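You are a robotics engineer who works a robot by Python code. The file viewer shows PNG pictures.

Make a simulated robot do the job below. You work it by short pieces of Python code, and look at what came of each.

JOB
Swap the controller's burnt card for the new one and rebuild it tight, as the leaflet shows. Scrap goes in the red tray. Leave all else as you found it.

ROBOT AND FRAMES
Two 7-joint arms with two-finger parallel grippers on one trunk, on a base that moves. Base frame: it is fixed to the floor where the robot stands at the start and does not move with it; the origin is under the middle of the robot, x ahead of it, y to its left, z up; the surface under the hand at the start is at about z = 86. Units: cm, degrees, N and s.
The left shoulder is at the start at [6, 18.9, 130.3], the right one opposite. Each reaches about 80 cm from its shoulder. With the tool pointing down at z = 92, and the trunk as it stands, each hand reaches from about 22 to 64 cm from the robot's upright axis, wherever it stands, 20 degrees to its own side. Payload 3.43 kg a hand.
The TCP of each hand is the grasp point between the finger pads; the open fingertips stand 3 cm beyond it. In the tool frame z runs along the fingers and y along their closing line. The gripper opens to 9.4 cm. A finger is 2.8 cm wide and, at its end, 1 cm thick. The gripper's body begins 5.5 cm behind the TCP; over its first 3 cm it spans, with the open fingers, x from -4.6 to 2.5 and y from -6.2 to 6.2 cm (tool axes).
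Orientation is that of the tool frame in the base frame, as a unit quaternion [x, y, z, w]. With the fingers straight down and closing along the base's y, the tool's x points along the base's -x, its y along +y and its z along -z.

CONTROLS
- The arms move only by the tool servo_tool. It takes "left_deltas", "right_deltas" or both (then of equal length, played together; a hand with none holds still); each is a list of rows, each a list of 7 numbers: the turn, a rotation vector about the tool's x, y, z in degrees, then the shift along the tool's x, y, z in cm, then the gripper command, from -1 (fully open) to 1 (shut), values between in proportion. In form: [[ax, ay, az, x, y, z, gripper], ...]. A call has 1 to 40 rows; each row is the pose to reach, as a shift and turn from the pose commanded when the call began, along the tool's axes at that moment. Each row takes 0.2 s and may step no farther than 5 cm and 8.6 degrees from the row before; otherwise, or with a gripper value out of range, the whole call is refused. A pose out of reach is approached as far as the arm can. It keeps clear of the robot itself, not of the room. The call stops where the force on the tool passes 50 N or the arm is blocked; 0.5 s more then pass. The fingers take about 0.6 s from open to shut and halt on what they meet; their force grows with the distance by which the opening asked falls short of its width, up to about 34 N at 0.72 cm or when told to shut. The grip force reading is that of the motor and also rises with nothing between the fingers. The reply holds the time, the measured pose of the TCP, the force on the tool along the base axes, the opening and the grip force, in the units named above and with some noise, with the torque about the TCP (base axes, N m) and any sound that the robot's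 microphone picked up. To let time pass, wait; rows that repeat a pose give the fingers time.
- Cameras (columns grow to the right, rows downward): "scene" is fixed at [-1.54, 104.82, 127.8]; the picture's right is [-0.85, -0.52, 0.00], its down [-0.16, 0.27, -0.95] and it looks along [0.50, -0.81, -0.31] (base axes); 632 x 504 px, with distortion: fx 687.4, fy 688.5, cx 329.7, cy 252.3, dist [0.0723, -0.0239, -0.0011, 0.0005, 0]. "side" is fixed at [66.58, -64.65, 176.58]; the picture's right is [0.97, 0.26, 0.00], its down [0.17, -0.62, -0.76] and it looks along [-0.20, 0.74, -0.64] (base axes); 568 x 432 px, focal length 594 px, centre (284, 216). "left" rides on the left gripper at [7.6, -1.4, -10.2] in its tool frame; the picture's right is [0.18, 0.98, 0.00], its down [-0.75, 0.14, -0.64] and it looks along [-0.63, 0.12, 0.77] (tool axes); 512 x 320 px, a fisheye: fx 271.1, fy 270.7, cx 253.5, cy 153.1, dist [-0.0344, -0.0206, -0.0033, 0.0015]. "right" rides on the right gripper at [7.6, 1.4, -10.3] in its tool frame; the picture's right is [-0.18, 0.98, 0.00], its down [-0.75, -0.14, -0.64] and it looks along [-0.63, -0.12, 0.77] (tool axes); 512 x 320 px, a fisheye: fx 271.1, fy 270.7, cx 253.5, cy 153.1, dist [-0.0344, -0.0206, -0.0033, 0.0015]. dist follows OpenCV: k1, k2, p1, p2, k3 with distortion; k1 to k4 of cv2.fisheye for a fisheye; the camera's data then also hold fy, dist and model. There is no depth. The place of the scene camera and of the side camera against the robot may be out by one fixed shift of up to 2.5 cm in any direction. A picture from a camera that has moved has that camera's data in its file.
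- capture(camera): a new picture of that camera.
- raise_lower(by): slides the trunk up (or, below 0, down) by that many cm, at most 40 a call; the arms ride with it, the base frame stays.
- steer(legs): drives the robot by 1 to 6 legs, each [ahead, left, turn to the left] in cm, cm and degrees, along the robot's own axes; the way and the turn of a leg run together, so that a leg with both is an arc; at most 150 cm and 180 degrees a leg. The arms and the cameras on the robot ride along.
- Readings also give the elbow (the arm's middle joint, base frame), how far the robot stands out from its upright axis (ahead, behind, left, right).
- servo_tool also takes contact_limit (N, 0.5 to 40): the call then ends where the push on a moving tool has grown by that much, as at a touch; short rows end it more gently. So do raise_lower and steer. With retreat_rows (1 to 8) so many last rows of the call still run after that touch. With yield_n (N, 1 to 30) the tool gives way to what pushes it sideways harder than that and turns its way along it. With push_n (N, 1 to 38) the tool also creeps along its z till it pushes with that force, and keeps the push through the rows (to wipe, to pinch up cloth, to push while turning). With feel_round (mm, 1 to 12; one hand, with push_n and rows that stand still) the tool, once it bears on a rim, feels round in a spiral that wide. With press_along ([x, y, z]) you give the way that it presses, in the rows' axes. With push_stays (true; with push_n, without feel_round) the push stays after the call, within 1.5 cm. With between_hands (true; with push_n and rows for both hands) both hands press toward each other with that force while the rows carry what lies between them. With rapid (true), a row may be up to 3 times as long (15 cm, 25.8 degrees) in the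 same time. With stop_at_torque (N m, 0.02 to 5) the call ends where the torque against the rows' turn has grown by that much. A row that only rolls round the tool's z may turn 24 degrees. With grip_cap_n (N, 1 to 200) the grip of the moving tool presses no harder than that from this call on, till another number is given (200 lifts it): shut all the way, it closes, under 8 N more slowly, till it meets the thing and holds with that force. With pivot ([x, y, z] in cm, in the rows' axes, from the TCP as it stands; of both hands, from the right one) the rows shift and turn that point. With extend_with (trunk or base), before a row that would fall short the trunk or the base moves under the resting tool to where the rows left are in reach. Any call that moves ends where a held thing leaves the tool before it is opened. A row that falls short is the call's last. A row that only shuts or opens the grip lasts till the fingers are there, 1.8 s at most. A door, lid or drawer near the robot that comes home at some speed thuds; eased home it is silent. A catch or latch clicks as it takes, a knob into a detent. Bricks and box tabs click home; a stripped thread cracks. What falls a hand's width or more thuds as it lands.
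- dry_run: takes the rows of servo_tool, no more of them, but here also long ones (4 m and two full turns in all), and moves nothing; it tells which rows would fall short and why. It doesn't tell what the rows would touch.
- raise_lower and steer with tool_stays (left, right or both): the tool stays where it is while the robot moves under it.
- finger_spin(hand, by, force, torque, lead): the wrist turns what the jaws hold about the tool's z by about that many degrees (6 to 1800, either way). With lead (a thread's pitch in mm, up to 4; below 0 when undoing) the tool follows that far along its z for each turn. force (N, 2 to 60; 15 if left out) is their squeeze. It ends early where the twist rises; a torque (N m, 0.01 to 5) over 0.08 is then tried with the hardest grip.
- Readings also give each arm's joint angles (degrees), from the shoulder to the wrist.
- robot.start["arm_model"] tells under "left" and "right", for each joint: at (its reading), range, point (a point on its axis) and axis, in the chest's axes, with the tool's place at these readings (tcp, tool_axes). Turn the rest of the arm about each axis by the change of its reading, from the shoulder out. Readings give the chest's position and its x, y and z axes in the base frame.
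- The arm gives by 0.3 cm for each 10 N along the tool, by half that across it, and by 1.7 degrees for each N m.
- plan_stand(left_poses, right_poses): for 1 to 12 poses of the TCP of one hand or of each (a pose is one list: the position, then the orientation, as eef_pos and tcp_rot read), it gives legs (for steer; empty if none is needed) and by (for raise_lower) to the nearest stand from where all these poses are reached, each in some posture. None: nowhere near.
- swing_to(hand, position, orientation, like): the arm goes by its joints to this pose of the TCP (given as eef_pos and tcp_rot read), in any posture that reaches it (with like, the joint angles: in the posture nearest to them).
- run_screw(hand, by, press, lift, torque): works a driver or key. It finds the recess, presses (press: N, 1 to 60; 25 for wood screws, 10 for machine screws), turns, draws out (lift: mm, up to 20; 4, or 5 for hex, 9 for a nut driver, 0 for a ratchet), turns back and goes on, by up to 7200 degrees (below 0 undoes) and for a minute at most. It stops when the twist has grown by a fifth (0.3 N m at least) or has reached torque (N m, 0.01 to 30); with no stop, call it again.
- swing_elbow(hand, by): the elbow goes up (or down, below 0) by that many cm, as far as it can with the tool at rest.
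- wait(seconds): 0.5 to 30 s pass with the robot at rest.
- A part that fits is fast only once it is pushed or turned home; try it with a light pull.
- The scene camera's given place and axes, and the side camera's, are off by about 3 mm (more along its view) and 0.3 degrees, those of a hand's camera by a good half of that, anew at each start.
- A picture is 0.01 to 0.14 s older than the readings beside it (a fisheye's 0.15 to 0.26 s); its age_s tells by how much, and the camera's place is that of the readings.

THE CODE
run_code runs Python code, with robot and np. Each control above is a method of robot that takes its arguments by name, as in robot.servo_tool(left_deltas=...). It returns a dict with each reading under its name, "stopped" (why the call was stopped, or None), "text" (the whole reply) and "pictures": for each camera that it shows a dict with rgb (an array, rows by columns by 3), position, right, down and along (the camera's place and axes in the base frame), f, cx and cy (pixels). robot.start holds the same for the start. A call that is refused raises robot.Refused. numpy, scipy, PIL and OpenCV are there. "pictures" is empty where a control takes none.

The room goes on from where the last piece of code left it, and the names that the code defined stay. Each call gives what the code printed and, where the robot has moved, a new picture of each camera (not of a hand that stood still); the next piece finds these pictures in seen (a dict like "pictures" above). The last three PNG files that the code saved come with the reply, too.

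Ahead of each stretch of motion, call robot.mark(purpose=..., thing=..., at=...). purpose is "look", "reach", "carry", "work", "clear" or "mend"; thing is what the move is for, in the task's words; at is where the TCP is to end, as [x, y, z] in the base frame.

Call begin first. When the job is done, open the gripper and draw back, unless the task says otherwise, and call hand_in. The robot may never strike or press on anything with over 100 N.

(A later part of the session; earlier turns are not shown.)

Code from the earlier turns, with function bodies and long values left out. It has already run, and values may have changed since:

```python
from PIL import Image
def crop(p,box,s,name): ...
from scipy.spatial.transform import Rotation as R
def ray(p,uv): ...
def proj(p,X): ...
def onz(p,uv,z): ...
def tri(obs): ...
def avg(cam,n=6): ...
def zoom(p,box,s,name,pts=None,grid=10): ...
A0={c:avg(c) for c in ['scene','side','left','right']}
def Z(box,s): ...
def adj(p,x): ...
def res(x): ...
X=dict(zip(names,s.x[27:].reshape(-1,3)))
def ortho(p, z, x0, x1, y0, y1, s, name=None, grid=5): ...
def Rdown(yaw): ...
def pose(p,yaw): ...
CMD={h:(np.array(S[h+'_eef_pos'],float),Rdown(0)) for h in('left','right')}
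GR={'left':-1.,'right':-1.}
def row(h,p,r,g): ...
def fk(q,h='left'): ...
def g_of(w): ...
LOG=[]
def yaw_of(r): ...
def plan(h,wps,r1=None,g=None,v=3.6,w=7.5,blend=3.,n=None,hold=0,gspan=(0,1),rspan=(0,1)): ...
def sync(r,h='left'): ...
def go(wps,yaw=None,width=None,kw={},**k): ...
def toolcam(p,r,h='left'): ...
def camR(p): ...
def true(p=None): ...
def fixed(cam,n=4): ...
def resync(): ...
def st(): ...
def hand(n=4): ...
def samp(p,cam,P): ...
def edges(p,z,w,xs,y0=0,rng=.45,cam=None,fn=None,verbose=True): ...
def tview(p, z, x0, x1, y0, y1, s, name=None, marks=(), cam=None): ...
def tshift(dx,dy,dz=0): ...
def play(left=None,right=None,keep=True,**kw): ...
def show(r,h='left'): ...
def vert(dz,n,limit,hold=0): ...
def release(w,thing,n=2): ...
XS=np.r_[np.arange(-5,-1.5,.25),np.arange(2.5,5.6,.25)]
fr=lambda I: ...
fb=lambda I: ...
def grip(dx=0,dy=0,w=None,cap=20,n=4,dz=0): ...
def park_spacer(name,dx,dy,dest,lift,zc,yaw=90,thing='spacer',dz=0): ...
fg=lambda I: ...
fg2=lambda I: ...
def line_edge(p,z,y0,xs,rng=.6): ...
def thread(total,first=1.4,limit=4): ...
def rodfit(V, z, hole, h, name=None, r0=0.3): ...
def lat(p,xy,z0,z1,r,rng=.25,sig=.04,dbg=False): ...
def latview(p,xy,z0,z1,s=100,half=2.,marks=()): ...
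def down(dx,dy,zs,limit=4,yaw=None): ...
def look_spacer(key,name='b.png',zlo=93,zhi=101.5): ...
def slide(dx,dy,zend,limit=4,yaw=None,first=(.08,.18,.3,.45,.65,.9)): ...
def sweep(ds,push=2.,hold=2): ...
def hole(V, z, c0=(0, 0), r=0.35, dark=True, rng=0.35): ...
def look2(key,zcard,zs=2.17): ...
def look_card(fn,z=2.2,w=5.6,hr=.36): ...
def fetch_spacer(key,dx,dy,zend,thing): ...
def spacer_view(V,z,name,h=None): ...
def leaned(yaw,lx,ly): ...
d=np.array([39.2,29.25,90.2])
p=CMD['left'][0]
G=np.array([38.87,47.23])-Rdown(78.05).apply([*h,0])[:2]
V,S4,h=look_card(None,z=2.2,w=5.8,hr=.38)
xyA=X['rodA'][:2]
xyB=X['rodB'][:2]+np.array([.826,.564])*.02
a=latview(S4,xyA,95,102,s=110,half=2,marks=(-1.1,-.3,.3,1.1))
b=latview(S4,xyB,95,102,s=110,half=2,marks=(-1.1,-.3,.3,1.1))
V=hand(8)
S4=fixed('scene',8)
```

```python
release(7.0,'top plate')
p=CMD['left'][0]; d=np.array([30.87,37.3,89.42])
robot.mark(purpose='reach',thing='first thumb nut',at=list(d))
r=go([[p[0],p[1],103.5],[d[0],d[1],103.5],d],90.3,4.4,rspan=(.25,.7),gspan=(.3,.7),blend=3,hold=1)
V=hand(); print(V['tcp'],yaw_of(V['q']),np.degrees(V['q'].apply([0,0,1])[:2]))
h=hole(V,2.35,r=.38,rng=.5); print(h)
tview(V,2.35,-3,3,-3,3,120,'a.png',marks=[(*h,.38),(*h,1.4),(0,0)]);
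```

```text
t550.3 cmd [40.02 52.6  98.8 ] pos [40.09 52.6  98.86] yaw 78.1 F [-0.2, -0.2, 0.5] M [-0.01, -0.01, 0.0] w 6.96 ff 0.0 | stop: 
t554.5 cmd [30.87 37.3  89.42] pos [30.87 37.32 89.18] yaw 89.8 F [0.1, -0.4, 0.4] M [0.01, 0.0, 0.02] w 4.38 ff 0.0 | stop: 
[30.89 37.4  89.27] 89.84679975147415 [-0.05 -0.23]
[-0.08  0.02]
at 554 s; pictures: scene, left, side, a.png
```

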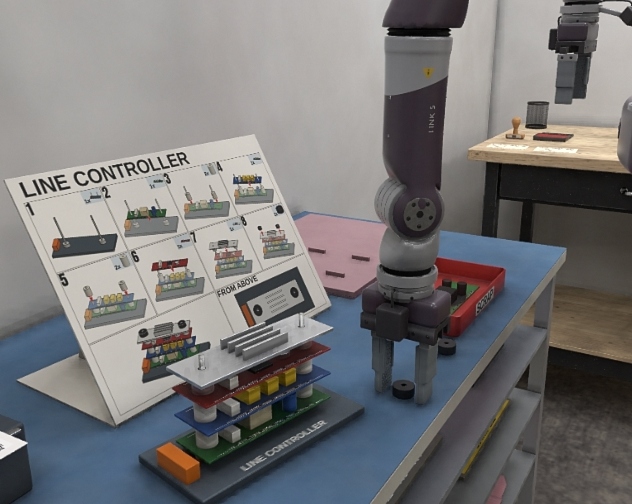

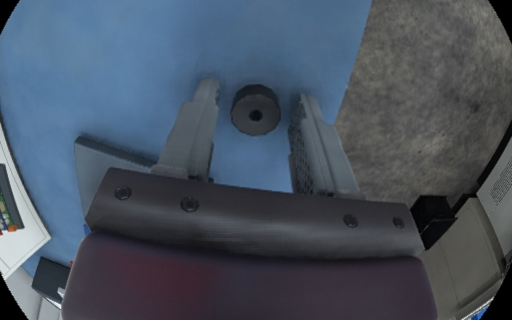

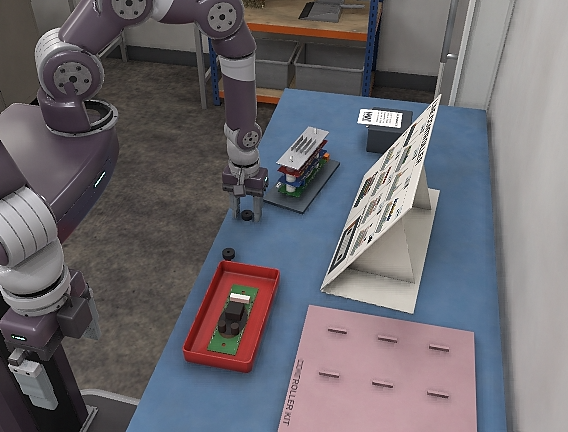

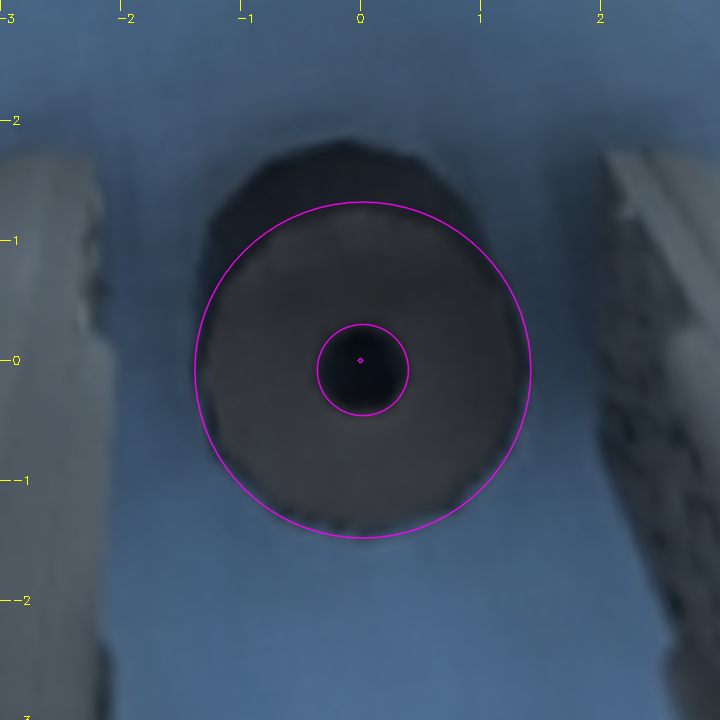

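```python
def fetch_nut(t,thing,dx=0,dy=0):
    grip(dx,dy,3.5,cap=15)
    h=hole(hand(),2.23,r=.38); print('in hand',h)
    p,q=CMD['left']; t=np.array(t)-Rdown(78).apply([*h,0])[:2]
    robot.mark(purpose='carry',thing=thing,at=[*t,100.8])
    r=go([[p[0],p[1],105.3],[*t,105.3],[*t,103.2]],78.2,rspan=(.3,.75),blend=2.1)
    r=down(0,0,[.4,.75,.95,1.,1.])
def look_nut(key):
    V=hand(8); S4=fixed('scene',10); zt=(V['tcp'][2]+LOG[-1]['left_eef_pos'][2]+2*CMD['left'][0][2])/4
    print(V['tcp'],'zt %.2f'%zt,yaw_of(V['q']),np.degrees(V['q'].apply([0,0,1])[:2]))
    h=hole(V,2.23,r=.38); print('nut in hand',h)
    xy=X[key][:2]+(np.array([.826,.564])*.02 if key=='rodB' else 0)
    a=latview(S4,xy,94.5,101.5,s=110,half=2.2,marks=(-1.38,-.3,.3,1.38))
    b=tview(V,zt-96.62-.15,-3.5,3.5,-3.5,3.5,110,marks=[(*h,.38),(*h,.01)])
    Image.fromarray(np.hstack([a,b[:a.shape[0]]])).save('b.png')
    return V,S4,h,zt
fetch_nut([41.69,60.50],'first thumb nut')
V,S4,h,zt=look_nut('rodA')
```

```text
t556.4 cmd [30.87 37.3  89.42] pos [30.89 37.26 89.34] yaw 90.3 F [0.5, -0.4, 0.5] M [0.01, 0.01, -0.03] w 2.73 ff 12.5 | stop: 
in hand [-0.01 -0.01]
t560.4 cmd [ 41.68  60.49 103.2 ] pos [ 41.86  60.46 103.15] yaw 78.1 F [-0.5, -0.4, -1.5] M [0.04, 0.01, 0.02] w 2.73 ff 12.0 | stop: 
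t562.2 cmd [ 41.68  60.49 102.2 ] pos [ 41.89  60.51 102.26] yaw 78.1 F [-0.5, 0.2, 0.5] M [-0.01, 0.01, 0.02] w 2.73 ff 12.3 | stop: 
[ 41.87  60.58 102.18] zt 102.21 78.00068333531664 [0.22 0.13]
nut in hand [-0.02  0.  ]
at 562 s; pictures: scene, left, side, b.png
```

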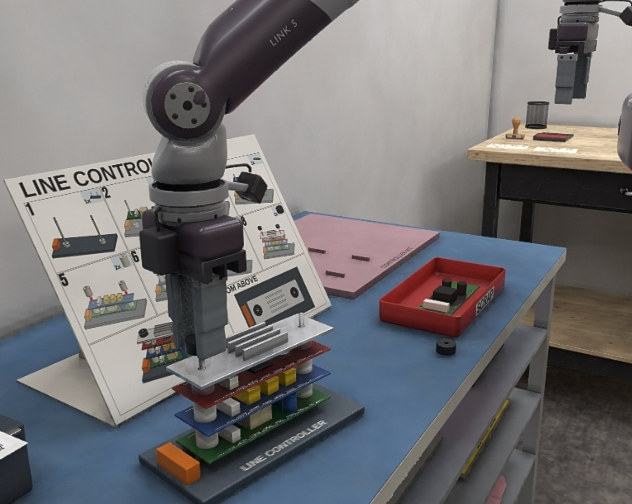

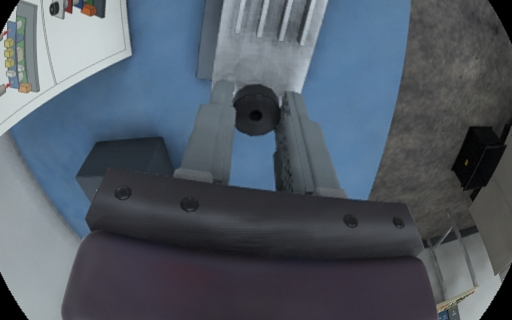

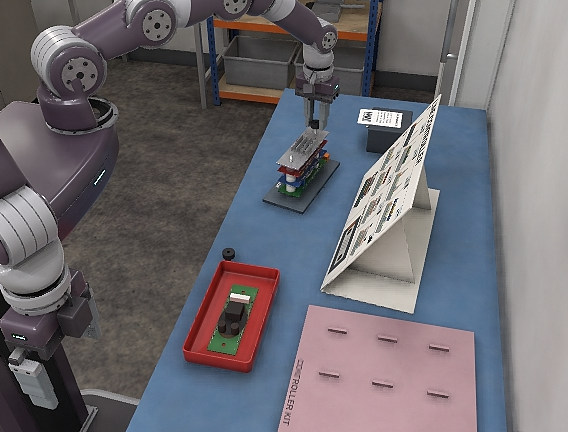

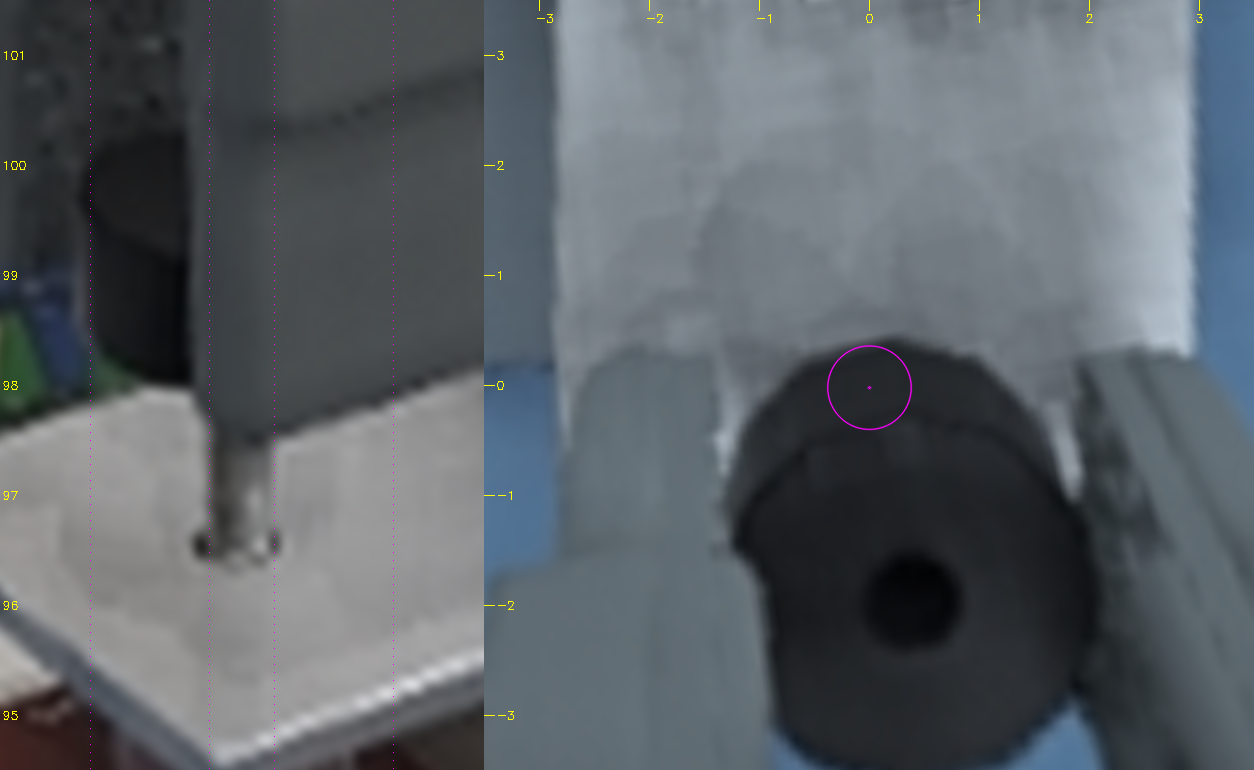

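```python
r=down(-.05,-.02,[.1,.25,.45,.7,.95,1.15,1.3,1.45,1.6,1.75,1.9],limit=3)
V=hand(8); print(V['tcp'],yaw_of(V['q']))
tview(V,2.23,-3,3,-3,3,120,'a.png',marks=[(*h,.38),(*h,1.4)]);
S4=fixed('scene',6); zoom(S4,(160,320,250,400),10,'b.png')
```

```text
t564.5 cmd [ 41.63  60.47 100.78] pos [ 41.72  60.5  100.87] yaw 78.1 F [0.0, -1.2, -1.3] M [-0.03, -0.03, 0.03] w 2.73 ff 12.8 | stop: stopped in row 9 (left hand): the force on the tool changed by as much as was asked; the c
[ 41.66  60.62 100.68] 78.10411845360747
at 564 s; pictures: scene, left, side, a.png, b.png
```

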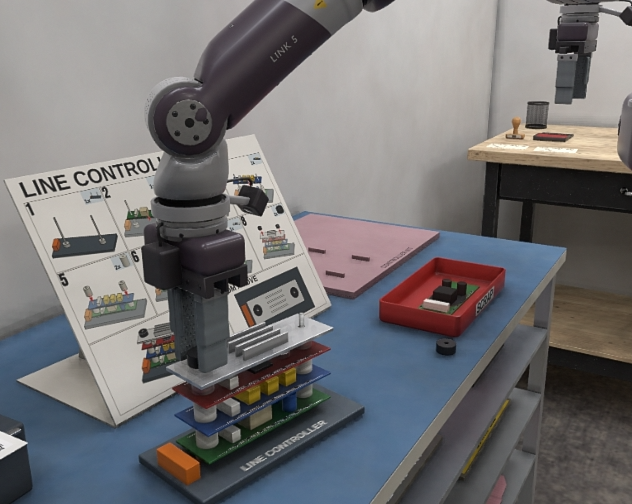

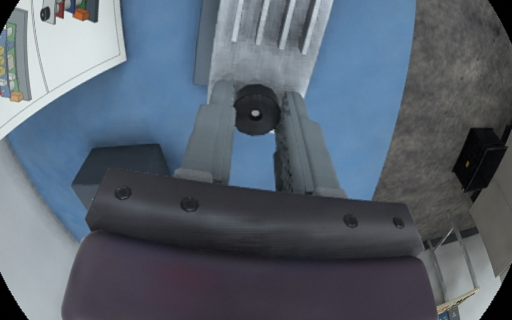

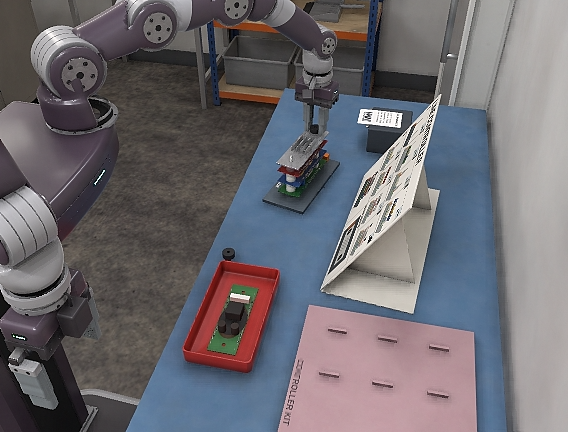

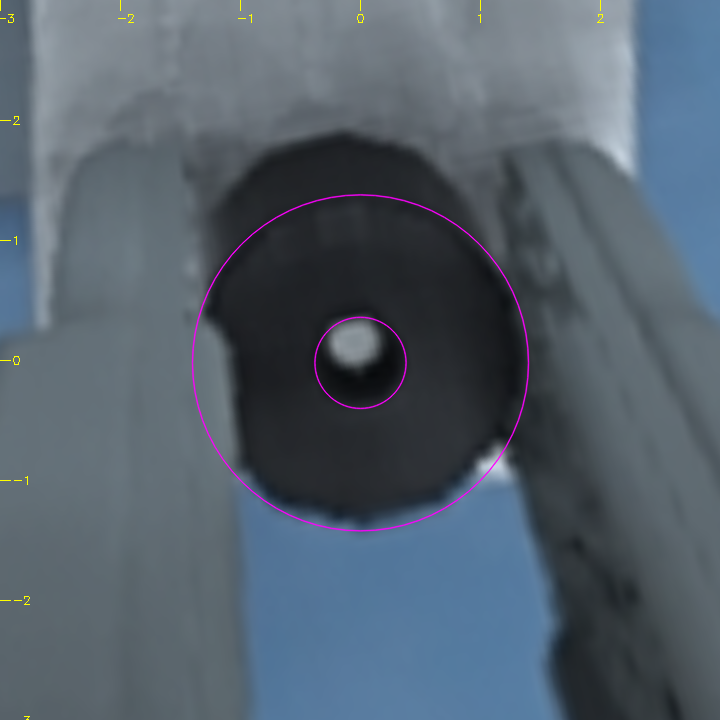

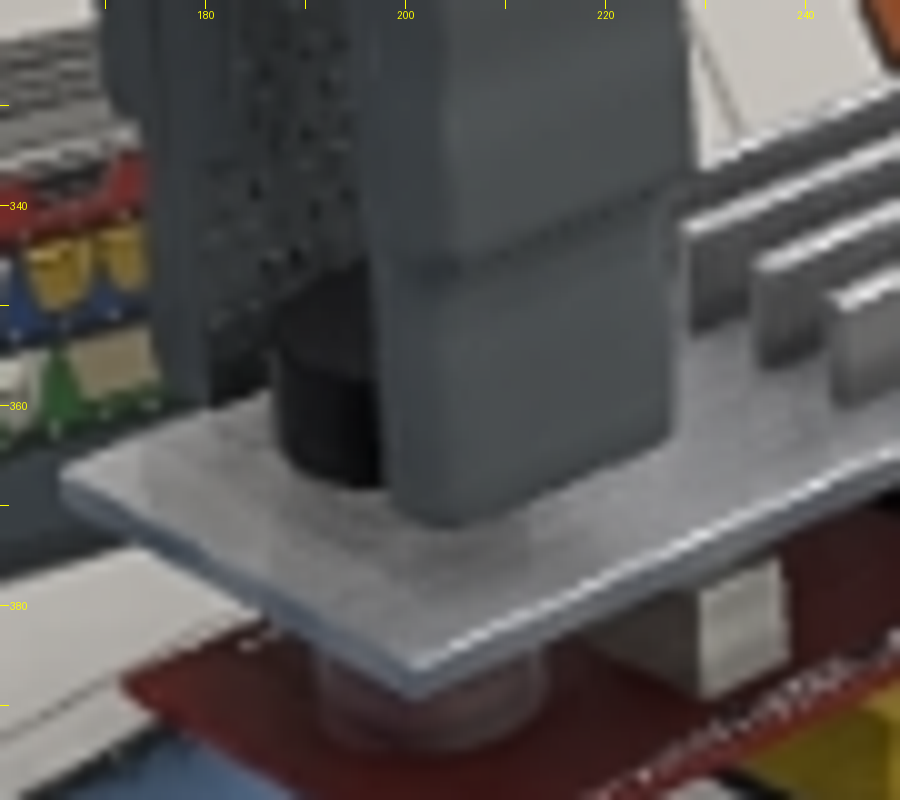

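```python
robot.mark(purpose='work',thing='first thumb nut',at=[41.7,60.55,100.35])
def start_thread(deg=160):
    r=robot.servo_tool(left_deltas=[[0,0,a,0,0,0,1.] for a in np.linspace(0,deg,12)],push_n=3); LOG.append(r); show(r); st(); return r
r=start_thread()
r=robot.finger_spin(hand='left',by=1800,force=15,lead=1.0); show(r); LOG.append(r)
V=hand(6); print(V['tcp'],yaw_of(V['q']),r['left_joint angles'])
tview(V,2.23,-3,3,-3,3,120,'a.png',marks=[(0,0,.38),(0,0,1.4)]);
S4=fixed('scene',6); zoom(S4,(160,320,250,400),10,'b.png',pts=proj(S4,[X[n] for n in('pl-+','pl++','rodA')]))
```

```text
t567.3 cmd [ 41.63  60.47 100.78] pos [ 41.83  60.41 100.82] yaw -82.0 F [-0.8, -1.8, 2.9] M [0.02, -0.02, 0.06] w 2.73 ff 12.5 | stop: 
   true [ 41.73  60.64 100.74] yaw -81.97 lean [-0.09 -0.02]
t632.5 cmd [ 41.63  60.47 100.78] pos [ 41.84  60.39 100.55] yaw -102.9 F [-0.1, 0.7, -0.1] M [-0.01, 0.03, 0.01] w 4.24 ff 0.0 | stop: 
    ['fingers rolled: 1100.0', 'strokes: 7']
[ 41.76  60.64 100.61] -102.81925564308952 [49.1, 69.6, 12.4, 45.9, -0.7, 51.6, -151.5]
at 633 s; pictures: scene, left, side, a.png, b.png
```

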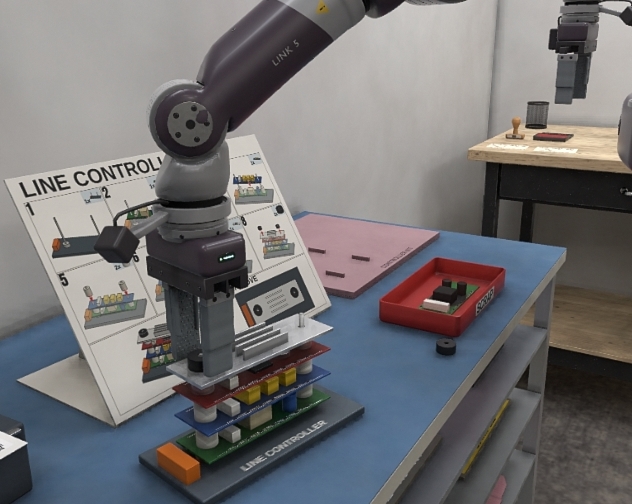

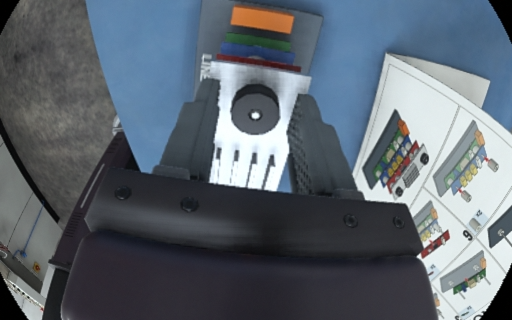

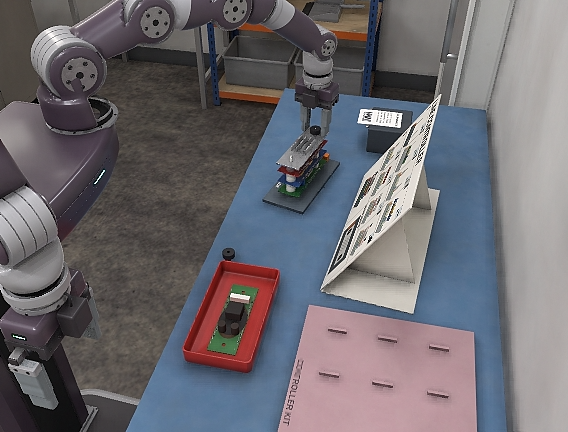

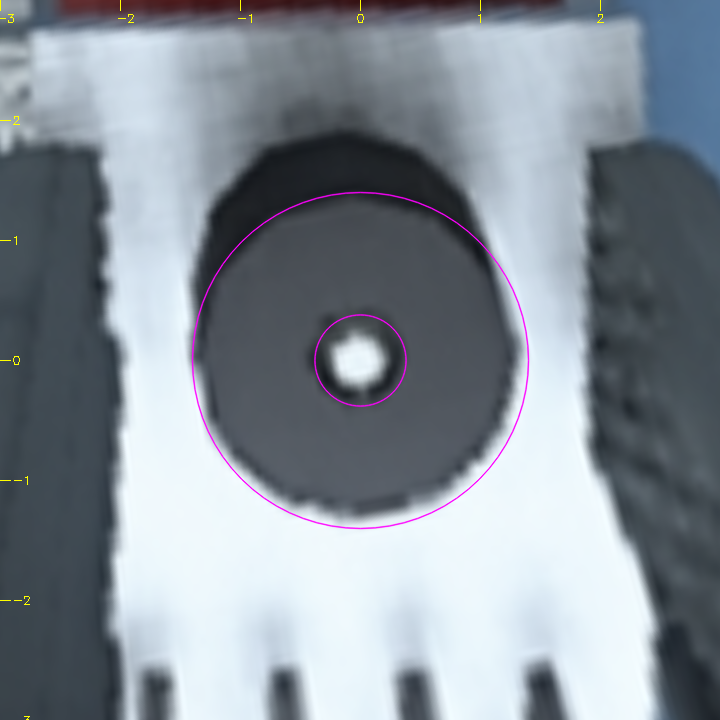

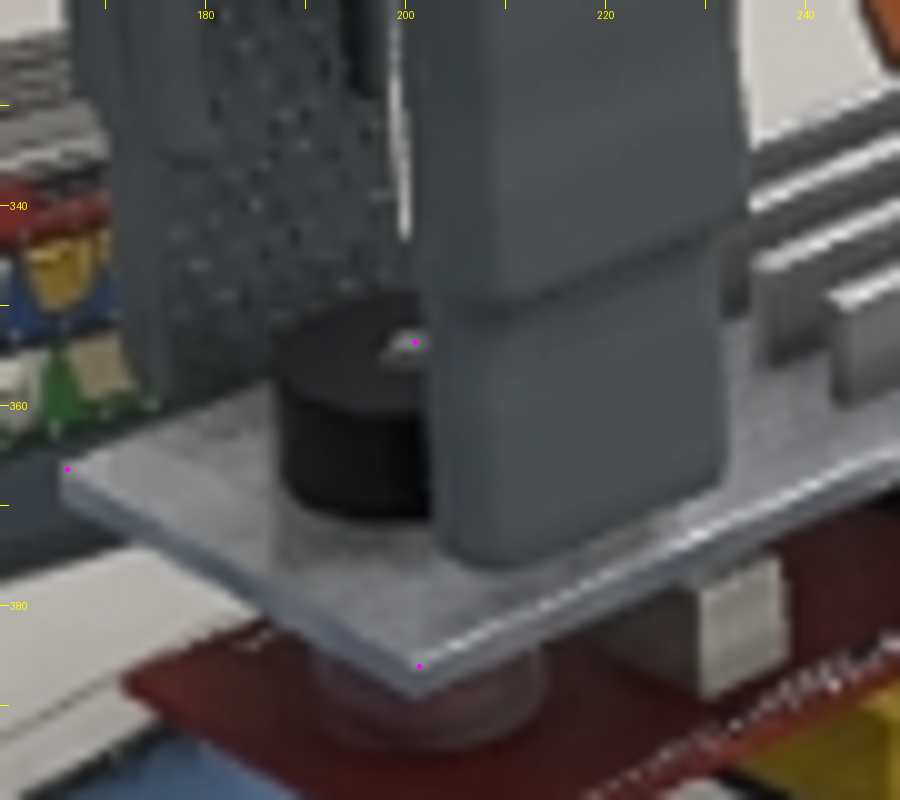

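```python
r=robot.finger_spin(hand='left',by=720,force=15,lead=1.0,torque=0.3); show(r); LOG.append(r); print(r['text'])
V=hand(6); print(V['tcp'],yaw_of(V['q']),r['left_joint angles'])
tview(V,2.23,-3,3,-3,3,120,'a.png',marks=[(0,0,.38),(0,0,1.4)]);
S4=fixed('scene',6); zoom(S4,(160,320,250,400),10,'b.png',pts=proj(S4,[X[n] for n in('pl-+','pl++','rodA')]))
zoom(A0['scene'],(160,320,250,400),10,'c.png')
```

```text
t665.0 cmd [ 41.63  60.47 100.78] pos [ 41.8   60.36 100.52] yaw 45.0 F [-0.1, 0.5, -0.2] M [0.02, 0.02, 0.01] w 4.22 ff 0.0 | stop: the twist at the wrist rose to the torque asked for
    ['fingers rolled: 223.0', 'strokes: 4', 'stopped: the twist at the wrist rose to the torque asked for']
clock: 665.0
left_eef_pos: [41.8, 60.36, 100.52]
left_tcp_rot: [-0.383, 0.924, 0.004, 0.0]
left_ft_force: [-0.1, 0.5, -0.2]
left_mean force: [0.33, -0.08, -0.48]
left_moment: [0.02, 0.02, 0.01]
left_grip_width: 4.22
left_finger_force: 0.0
left_joint angles: [49.2, 69.5, 13.0, 45.5, -0.4, 51.8, -3.9]
left_elbow: [26.32, 42.46, 135.22]
right_eef_pos: [29.98, -28.15, 118.22]
right_tcp_rot: [0.0, 1.0, -0.001, 0.0]
right_ft_force: [-0.4, -0.5, -0.1]
right_mean force: [0.16, -0.01, 0.17]
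right_moment: [0.0, 0.02, -0.01]
right_grip_width: 9.4
right_finger_force: 0.0
right_joint angles: [21.6, -3.7, 26.9, 125.2, -0.1, 31.6, -21.5]
right_elbow: [13.66, -21.93, 160.16]
trunk travel left (down, up): [-88.1, 10.9]
robot x, y, heading: [-0.18, 0.08, -0.1]
stands out: [47.1, 23.0, 65.6, 34.4]
chest position: [0.1, 0.15, 130.96]
chest axes: [[1.0, 0.0, -0.0011], [0.0, 1.0, -0.0011], [0.0011, 0.0011, 1.0]]
fingers rolled: 223.0
strokes: 4
stopped: the twist at the wrist rose to the torque asked for
[ 41.72  60.57 100.65] 44.946169760334726 [49.2, 69.5, 13.0, 45.5, -0.4, 51.8, -3.9]
at 665 s; pictures: scene, left, side, a.png, b.png, c.png
```

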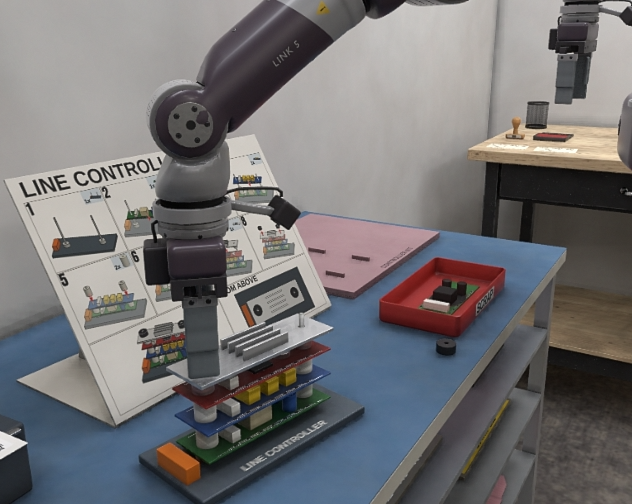

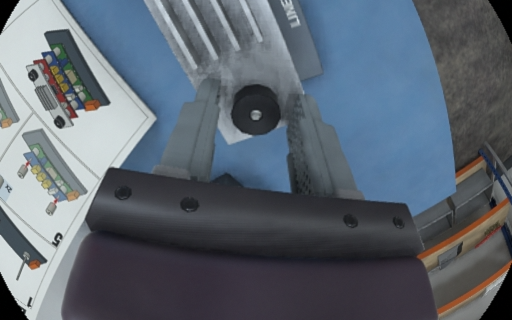

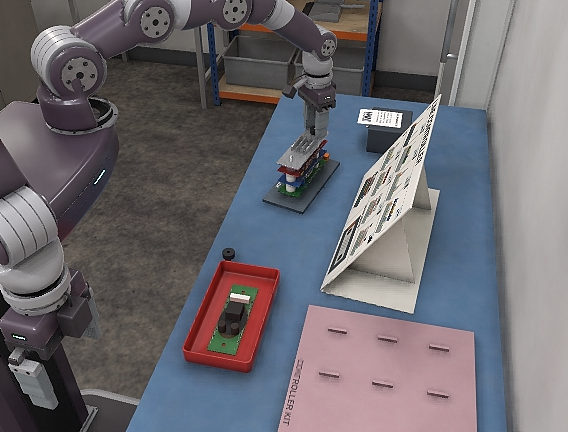

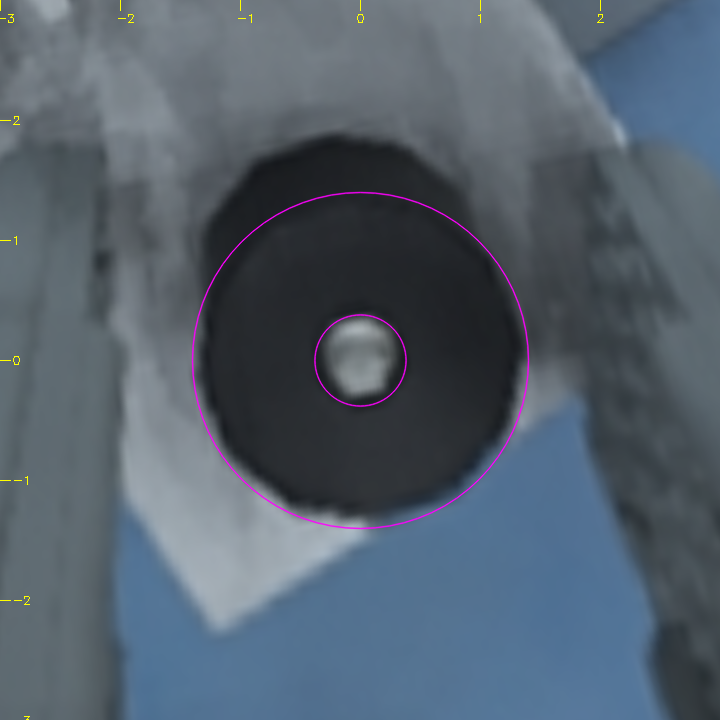

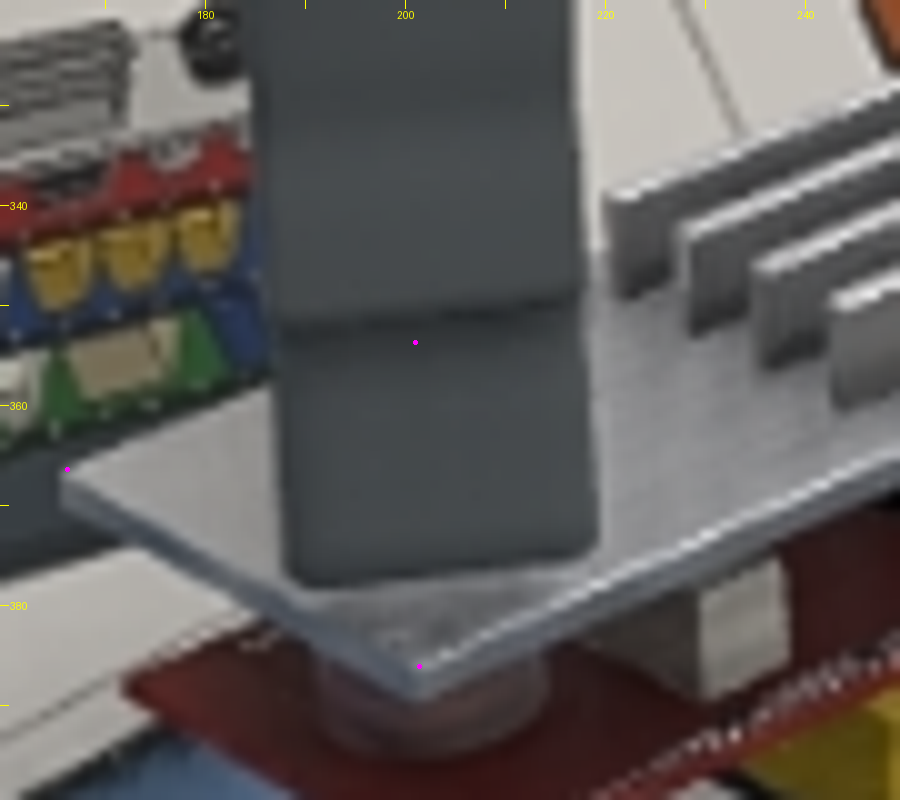

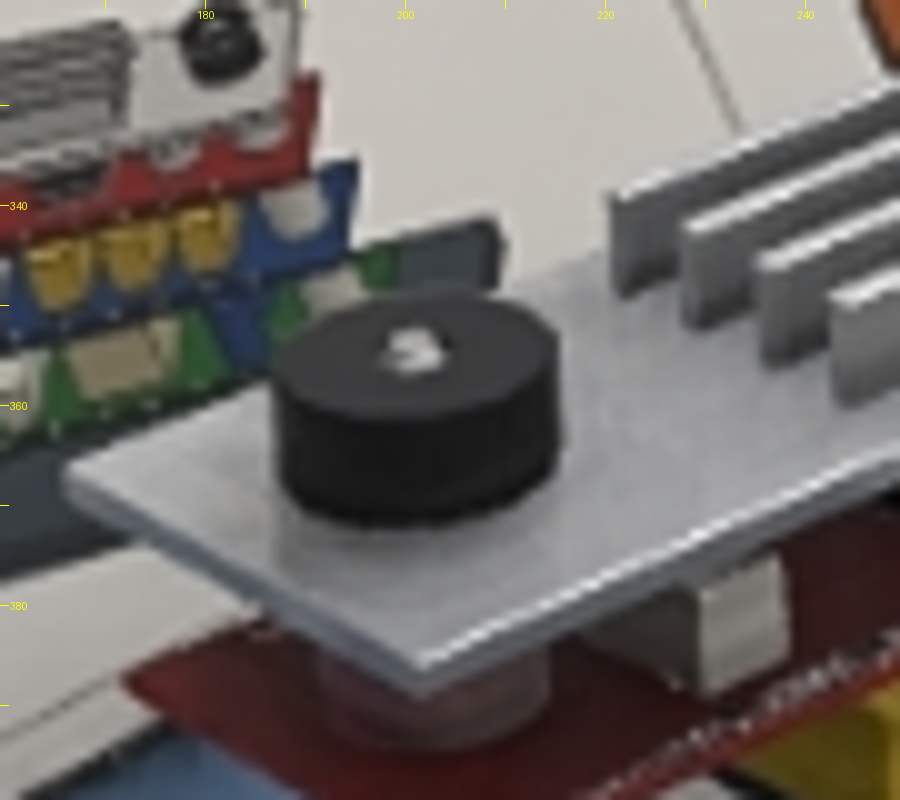

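```python
p,q=true(); m=np.array(r['left_eef_pos']); pp=(p+m)/2-[.1,0,0]
qq=R.from_quat([q.as_quat(),r['left_tcp_rot']]).mean()
CMD['left']=(pp,qq); GR['left']=g_of(4.25)
d=np.array([30.9,23.83,89.4])
robot.mark(purpose='reach',thing='second thumb nut',at=list(d))
r=go([[pp[0],pp[1],104.3],[33,40,104.3],[d[0],d[1],100],[d[0],d[1],89.9]],90.1,4.4,rspan=(.15,.7),blend=3,hold=0)
r=down(0,0,[.25,.5,.5],limit=4)
V=hand(); print(V['tcp'],yaw_of(V['q']),np.degrees(V['q'].apply([0,0,1])[:2]))
h=hole(V,2.23,r=.38,rng=.6); print(h)
tview(V,2.23,-3,3,-3,3,120,'a.png',marks=[(*h,.38),(*h,1.4),(0,0)]);
S4=fixed('scene',6); zoom(S4,(160,320,250,400),10,'b.png',pts=proj(S4,[X[n] for n in('pl-+','pl++','rodA')]))
```

```text
t670.4 cmd [30.9  23.83 89.9 ] pos [30.98 23.69 89.66] yaw 90.0 F [0.4, 0.1, -0.3] M [0.01, 0.01, 0.01] w 4.31 ff 0.0 | stop: 
t671.1 cmd [30.9  23.83 89.4 ] pos [30.85 23.79 89.32] yaw 90.0 F [0.2, -0.2, 0.9] M [0.0, -0.02, -0.01] w 4.31 ff 0.0 | stop: 
[30.79 23.9  89.23] 90.01098060452175 [0.08 0.13]
[ 0.13 -0.23]
at 671 s; pictures: scene, left, side, a.png, b.png
```

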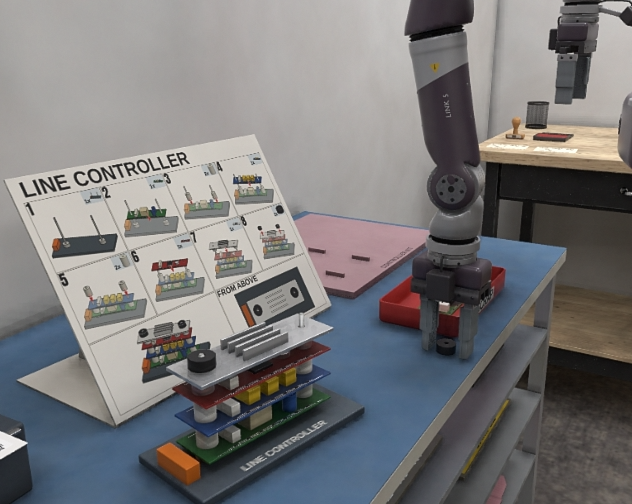

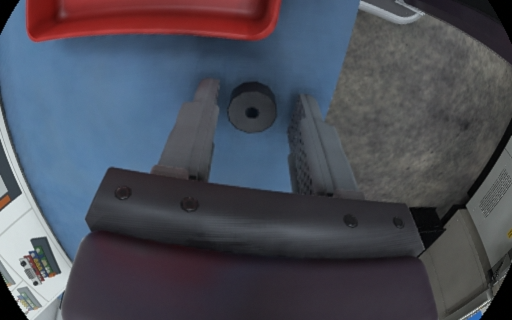

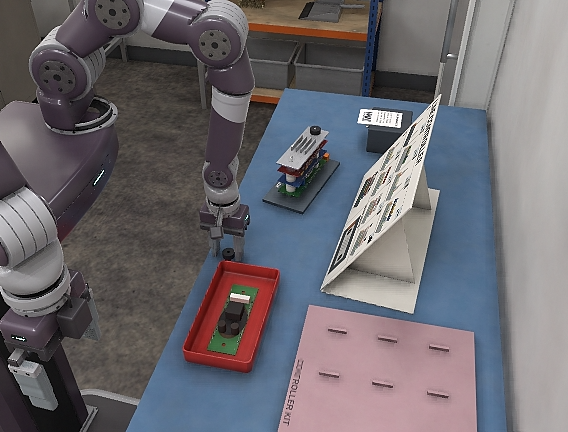

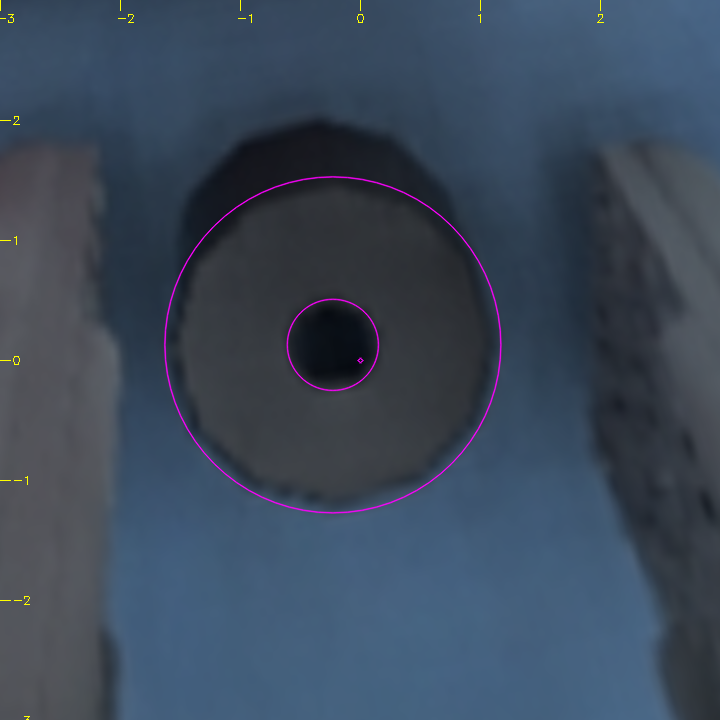

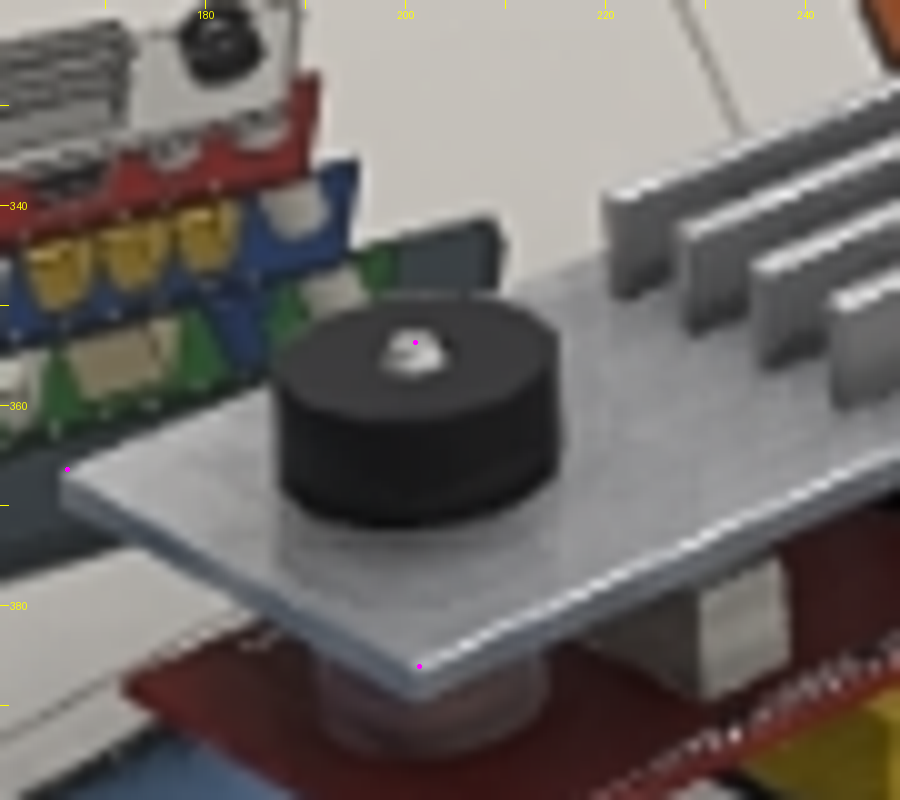

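```python
fetch_nut([38.93,47.27],'second thumb nut',.07,-.2)
V,S4,h,zt=look_nut('rodB')
zp=zt-96.62-.15
e=edges(V,zp,5.8,np.arange(.6,2.1,.1),rng=.4)
```

```text
t673.3 cmd [31.1  23.76 89.4 ] pos [30.99 23.83 89.22] yaw 90.2 F [-1.0, 0.9, -0.5] M [-0.01, 0.0, -0.01] w 2.7 ff 13.3 | stop: 
in hand [-0.1  0. ]
t677.8 cmd [ 38.91  47.17 103.2 ] pos [ 39.01  47.05 103.3 ] yaw 78.2 F [-0.1, 0.2, 0.2] M [0.0, 0.05, -0.02] w 2.7 ff 13.3 | stop: 
t679.0 cmd [ 38.91  47.17 102.2 ] pos [ 38.82  46.97 102.17] yaw 78.2 F [0.4, 0.0, -0.1] M [0.01, 0.03, 0.04] w 2.7 ff 13.6 | stop: 
[ 38.82  47.13 102.16] zt 102.18 78.10234213215969 [0.02 0.3 ]
nut in hand [-0.1   0.01]
edges [[-2.953, 0.751, 0.007], [2.803, 0.592, 0.006]] mid -0.075 width 5.756 ang 0.67
at 679 s; pictures: scene, left, side, b.png
```

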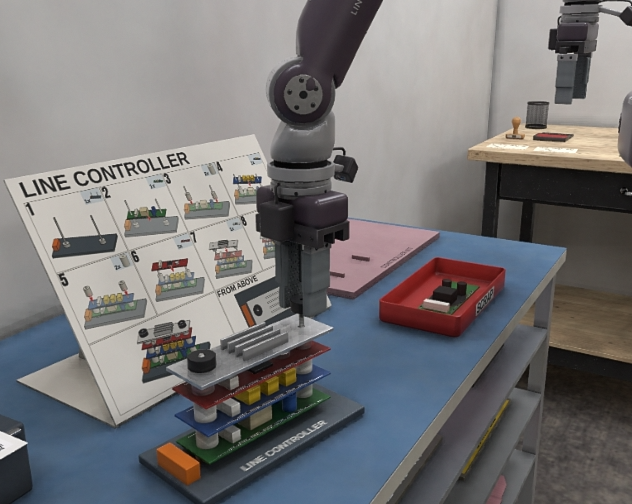

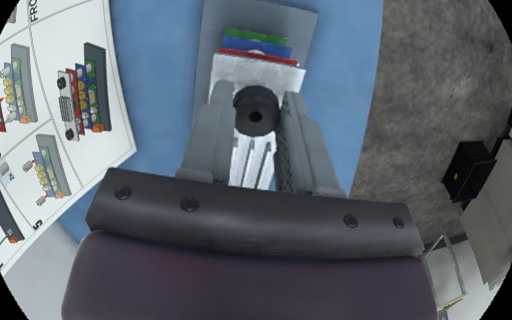

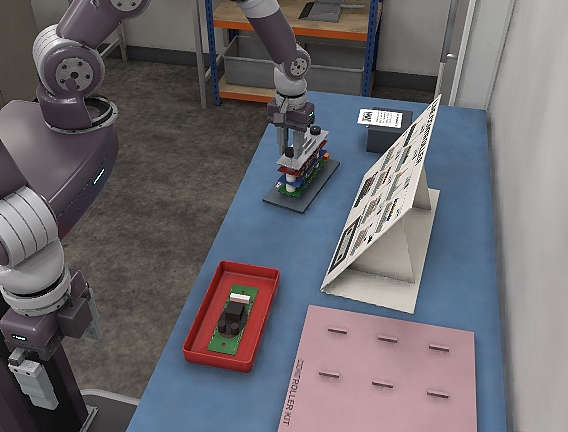

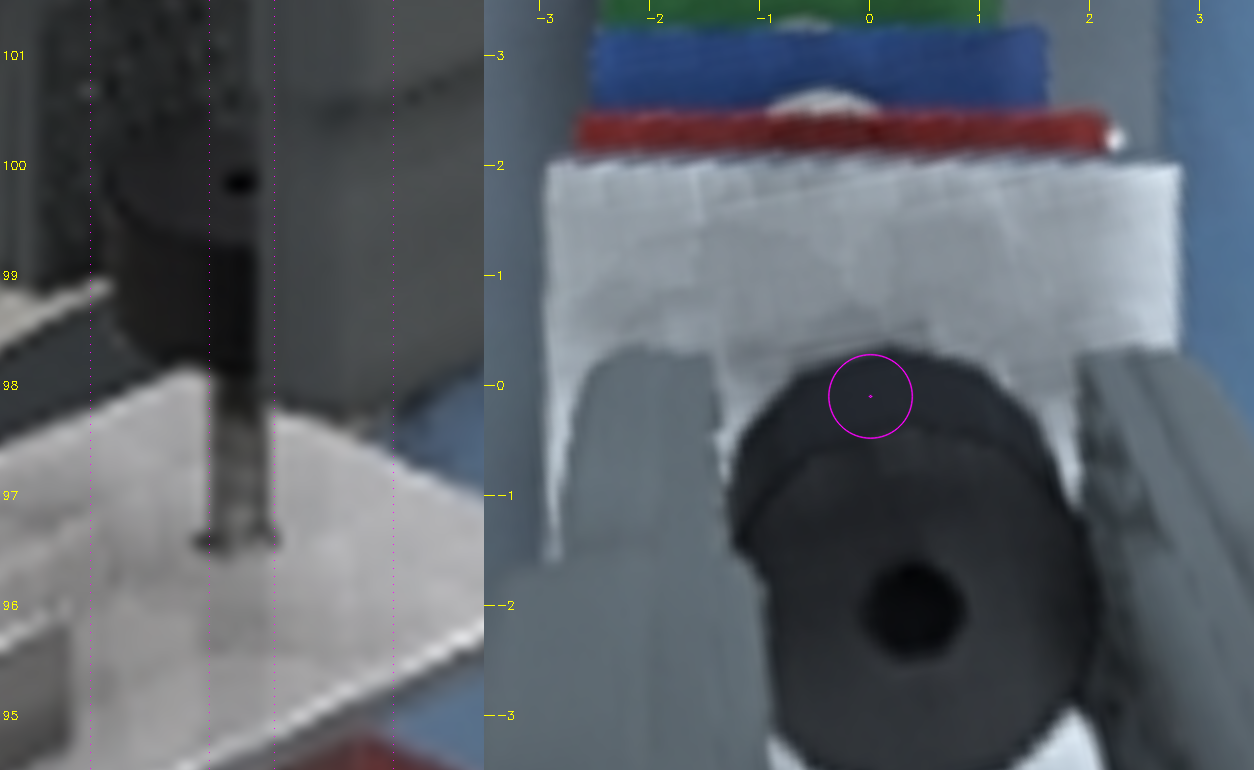

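```python
r=down(.08,.08,[0,.1,.25,.45,.7,.95,1.15,1.3,1.45,1.6,1.75,1.9],limit=3)
V=hand(8); print(V['tcp'],yaw_of(V['q']))
tview(V,2.23,-3,3,-3,3,120,'a.png',marks=[(*h,.38),(*h,1.4)]);
S4=fixed('scene',6); zoom(S4,(260,280,345,350),10,'b.png')
```

```text
t680.7 cmd [ 38.99  47.25 101.8 ] pos [ 39.17  47.23 101.82] yaw 78.2 F [-0.1, -0.1, -0.9] M [0.04, -0.01, 0.03] w 2.7 ff 13.6 | stop: stopped in row 6 (left hand): the force on the tool changed by as much as was asked; the c
[ 39.    47.3  101.78] 78.17012201819415
at 681 s; pictures: scene, left, side, a.png, b.png
```

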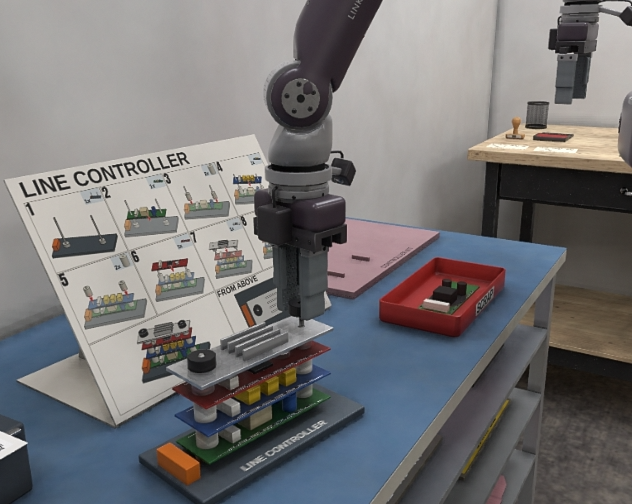

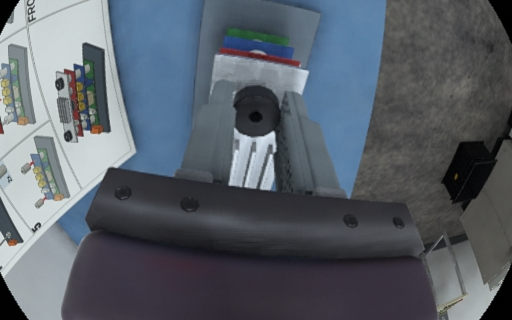

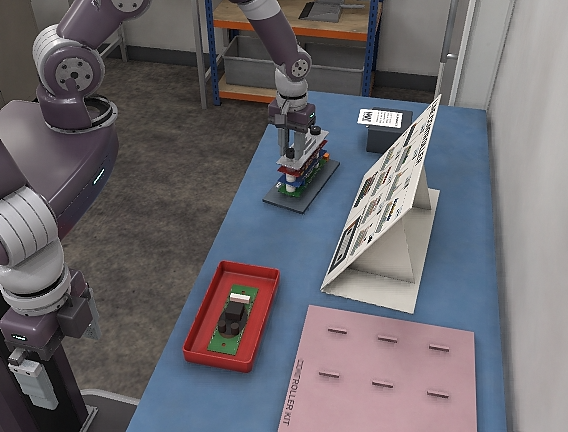

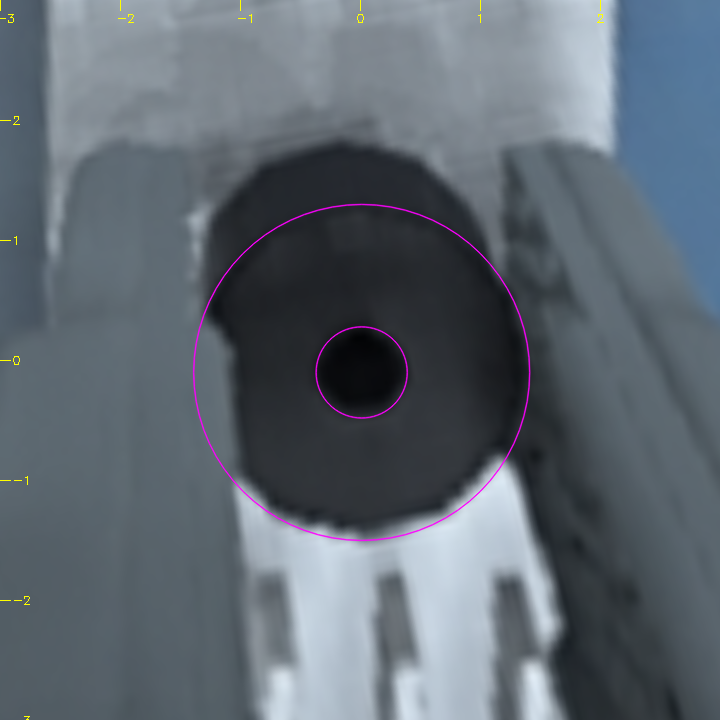

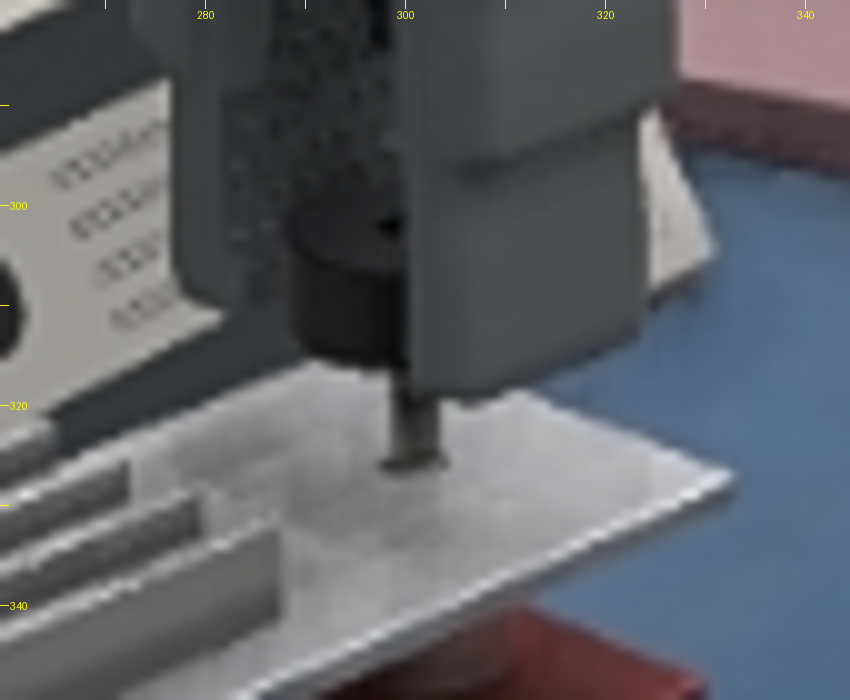

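```python
V,S4,h,zt=look_nut('rodB')
zp=zt-96.62-.15
e=edges(V,zp,5.8,np.arange(.8,2.1,.1),rng=.4)
print([l['left_joint angles'] for l in LOG[-3:]],[l['chest position'] for l in LOG[-3:]])
```

```text
[ 39.    47.3  101.78] zt 101.80 78.17012201819415 [-0.    0.25]
nut in hand [-0.1   0.01]
edges [[-2.85, 0.647, 0.003], [2.909, 0.903, 0.004]] mid 0.029 width 5.758 ang 0.78
[[40.5, 41.7, 27.0, 81.4, -0.4, 29.6, 38.1], [40.5, 43.2, 27.4, 80.6, -0.4, 28.5, 38.1], [40.5, 44.1, 27.2, 79.8, -0.5, 28.7, 38.2]] [[0.12, 0.13, 131.2], [0.12, 0.13, 131.2], [0.11, 0.13, 131.2]]
at 681 s; pictures: b.png
```

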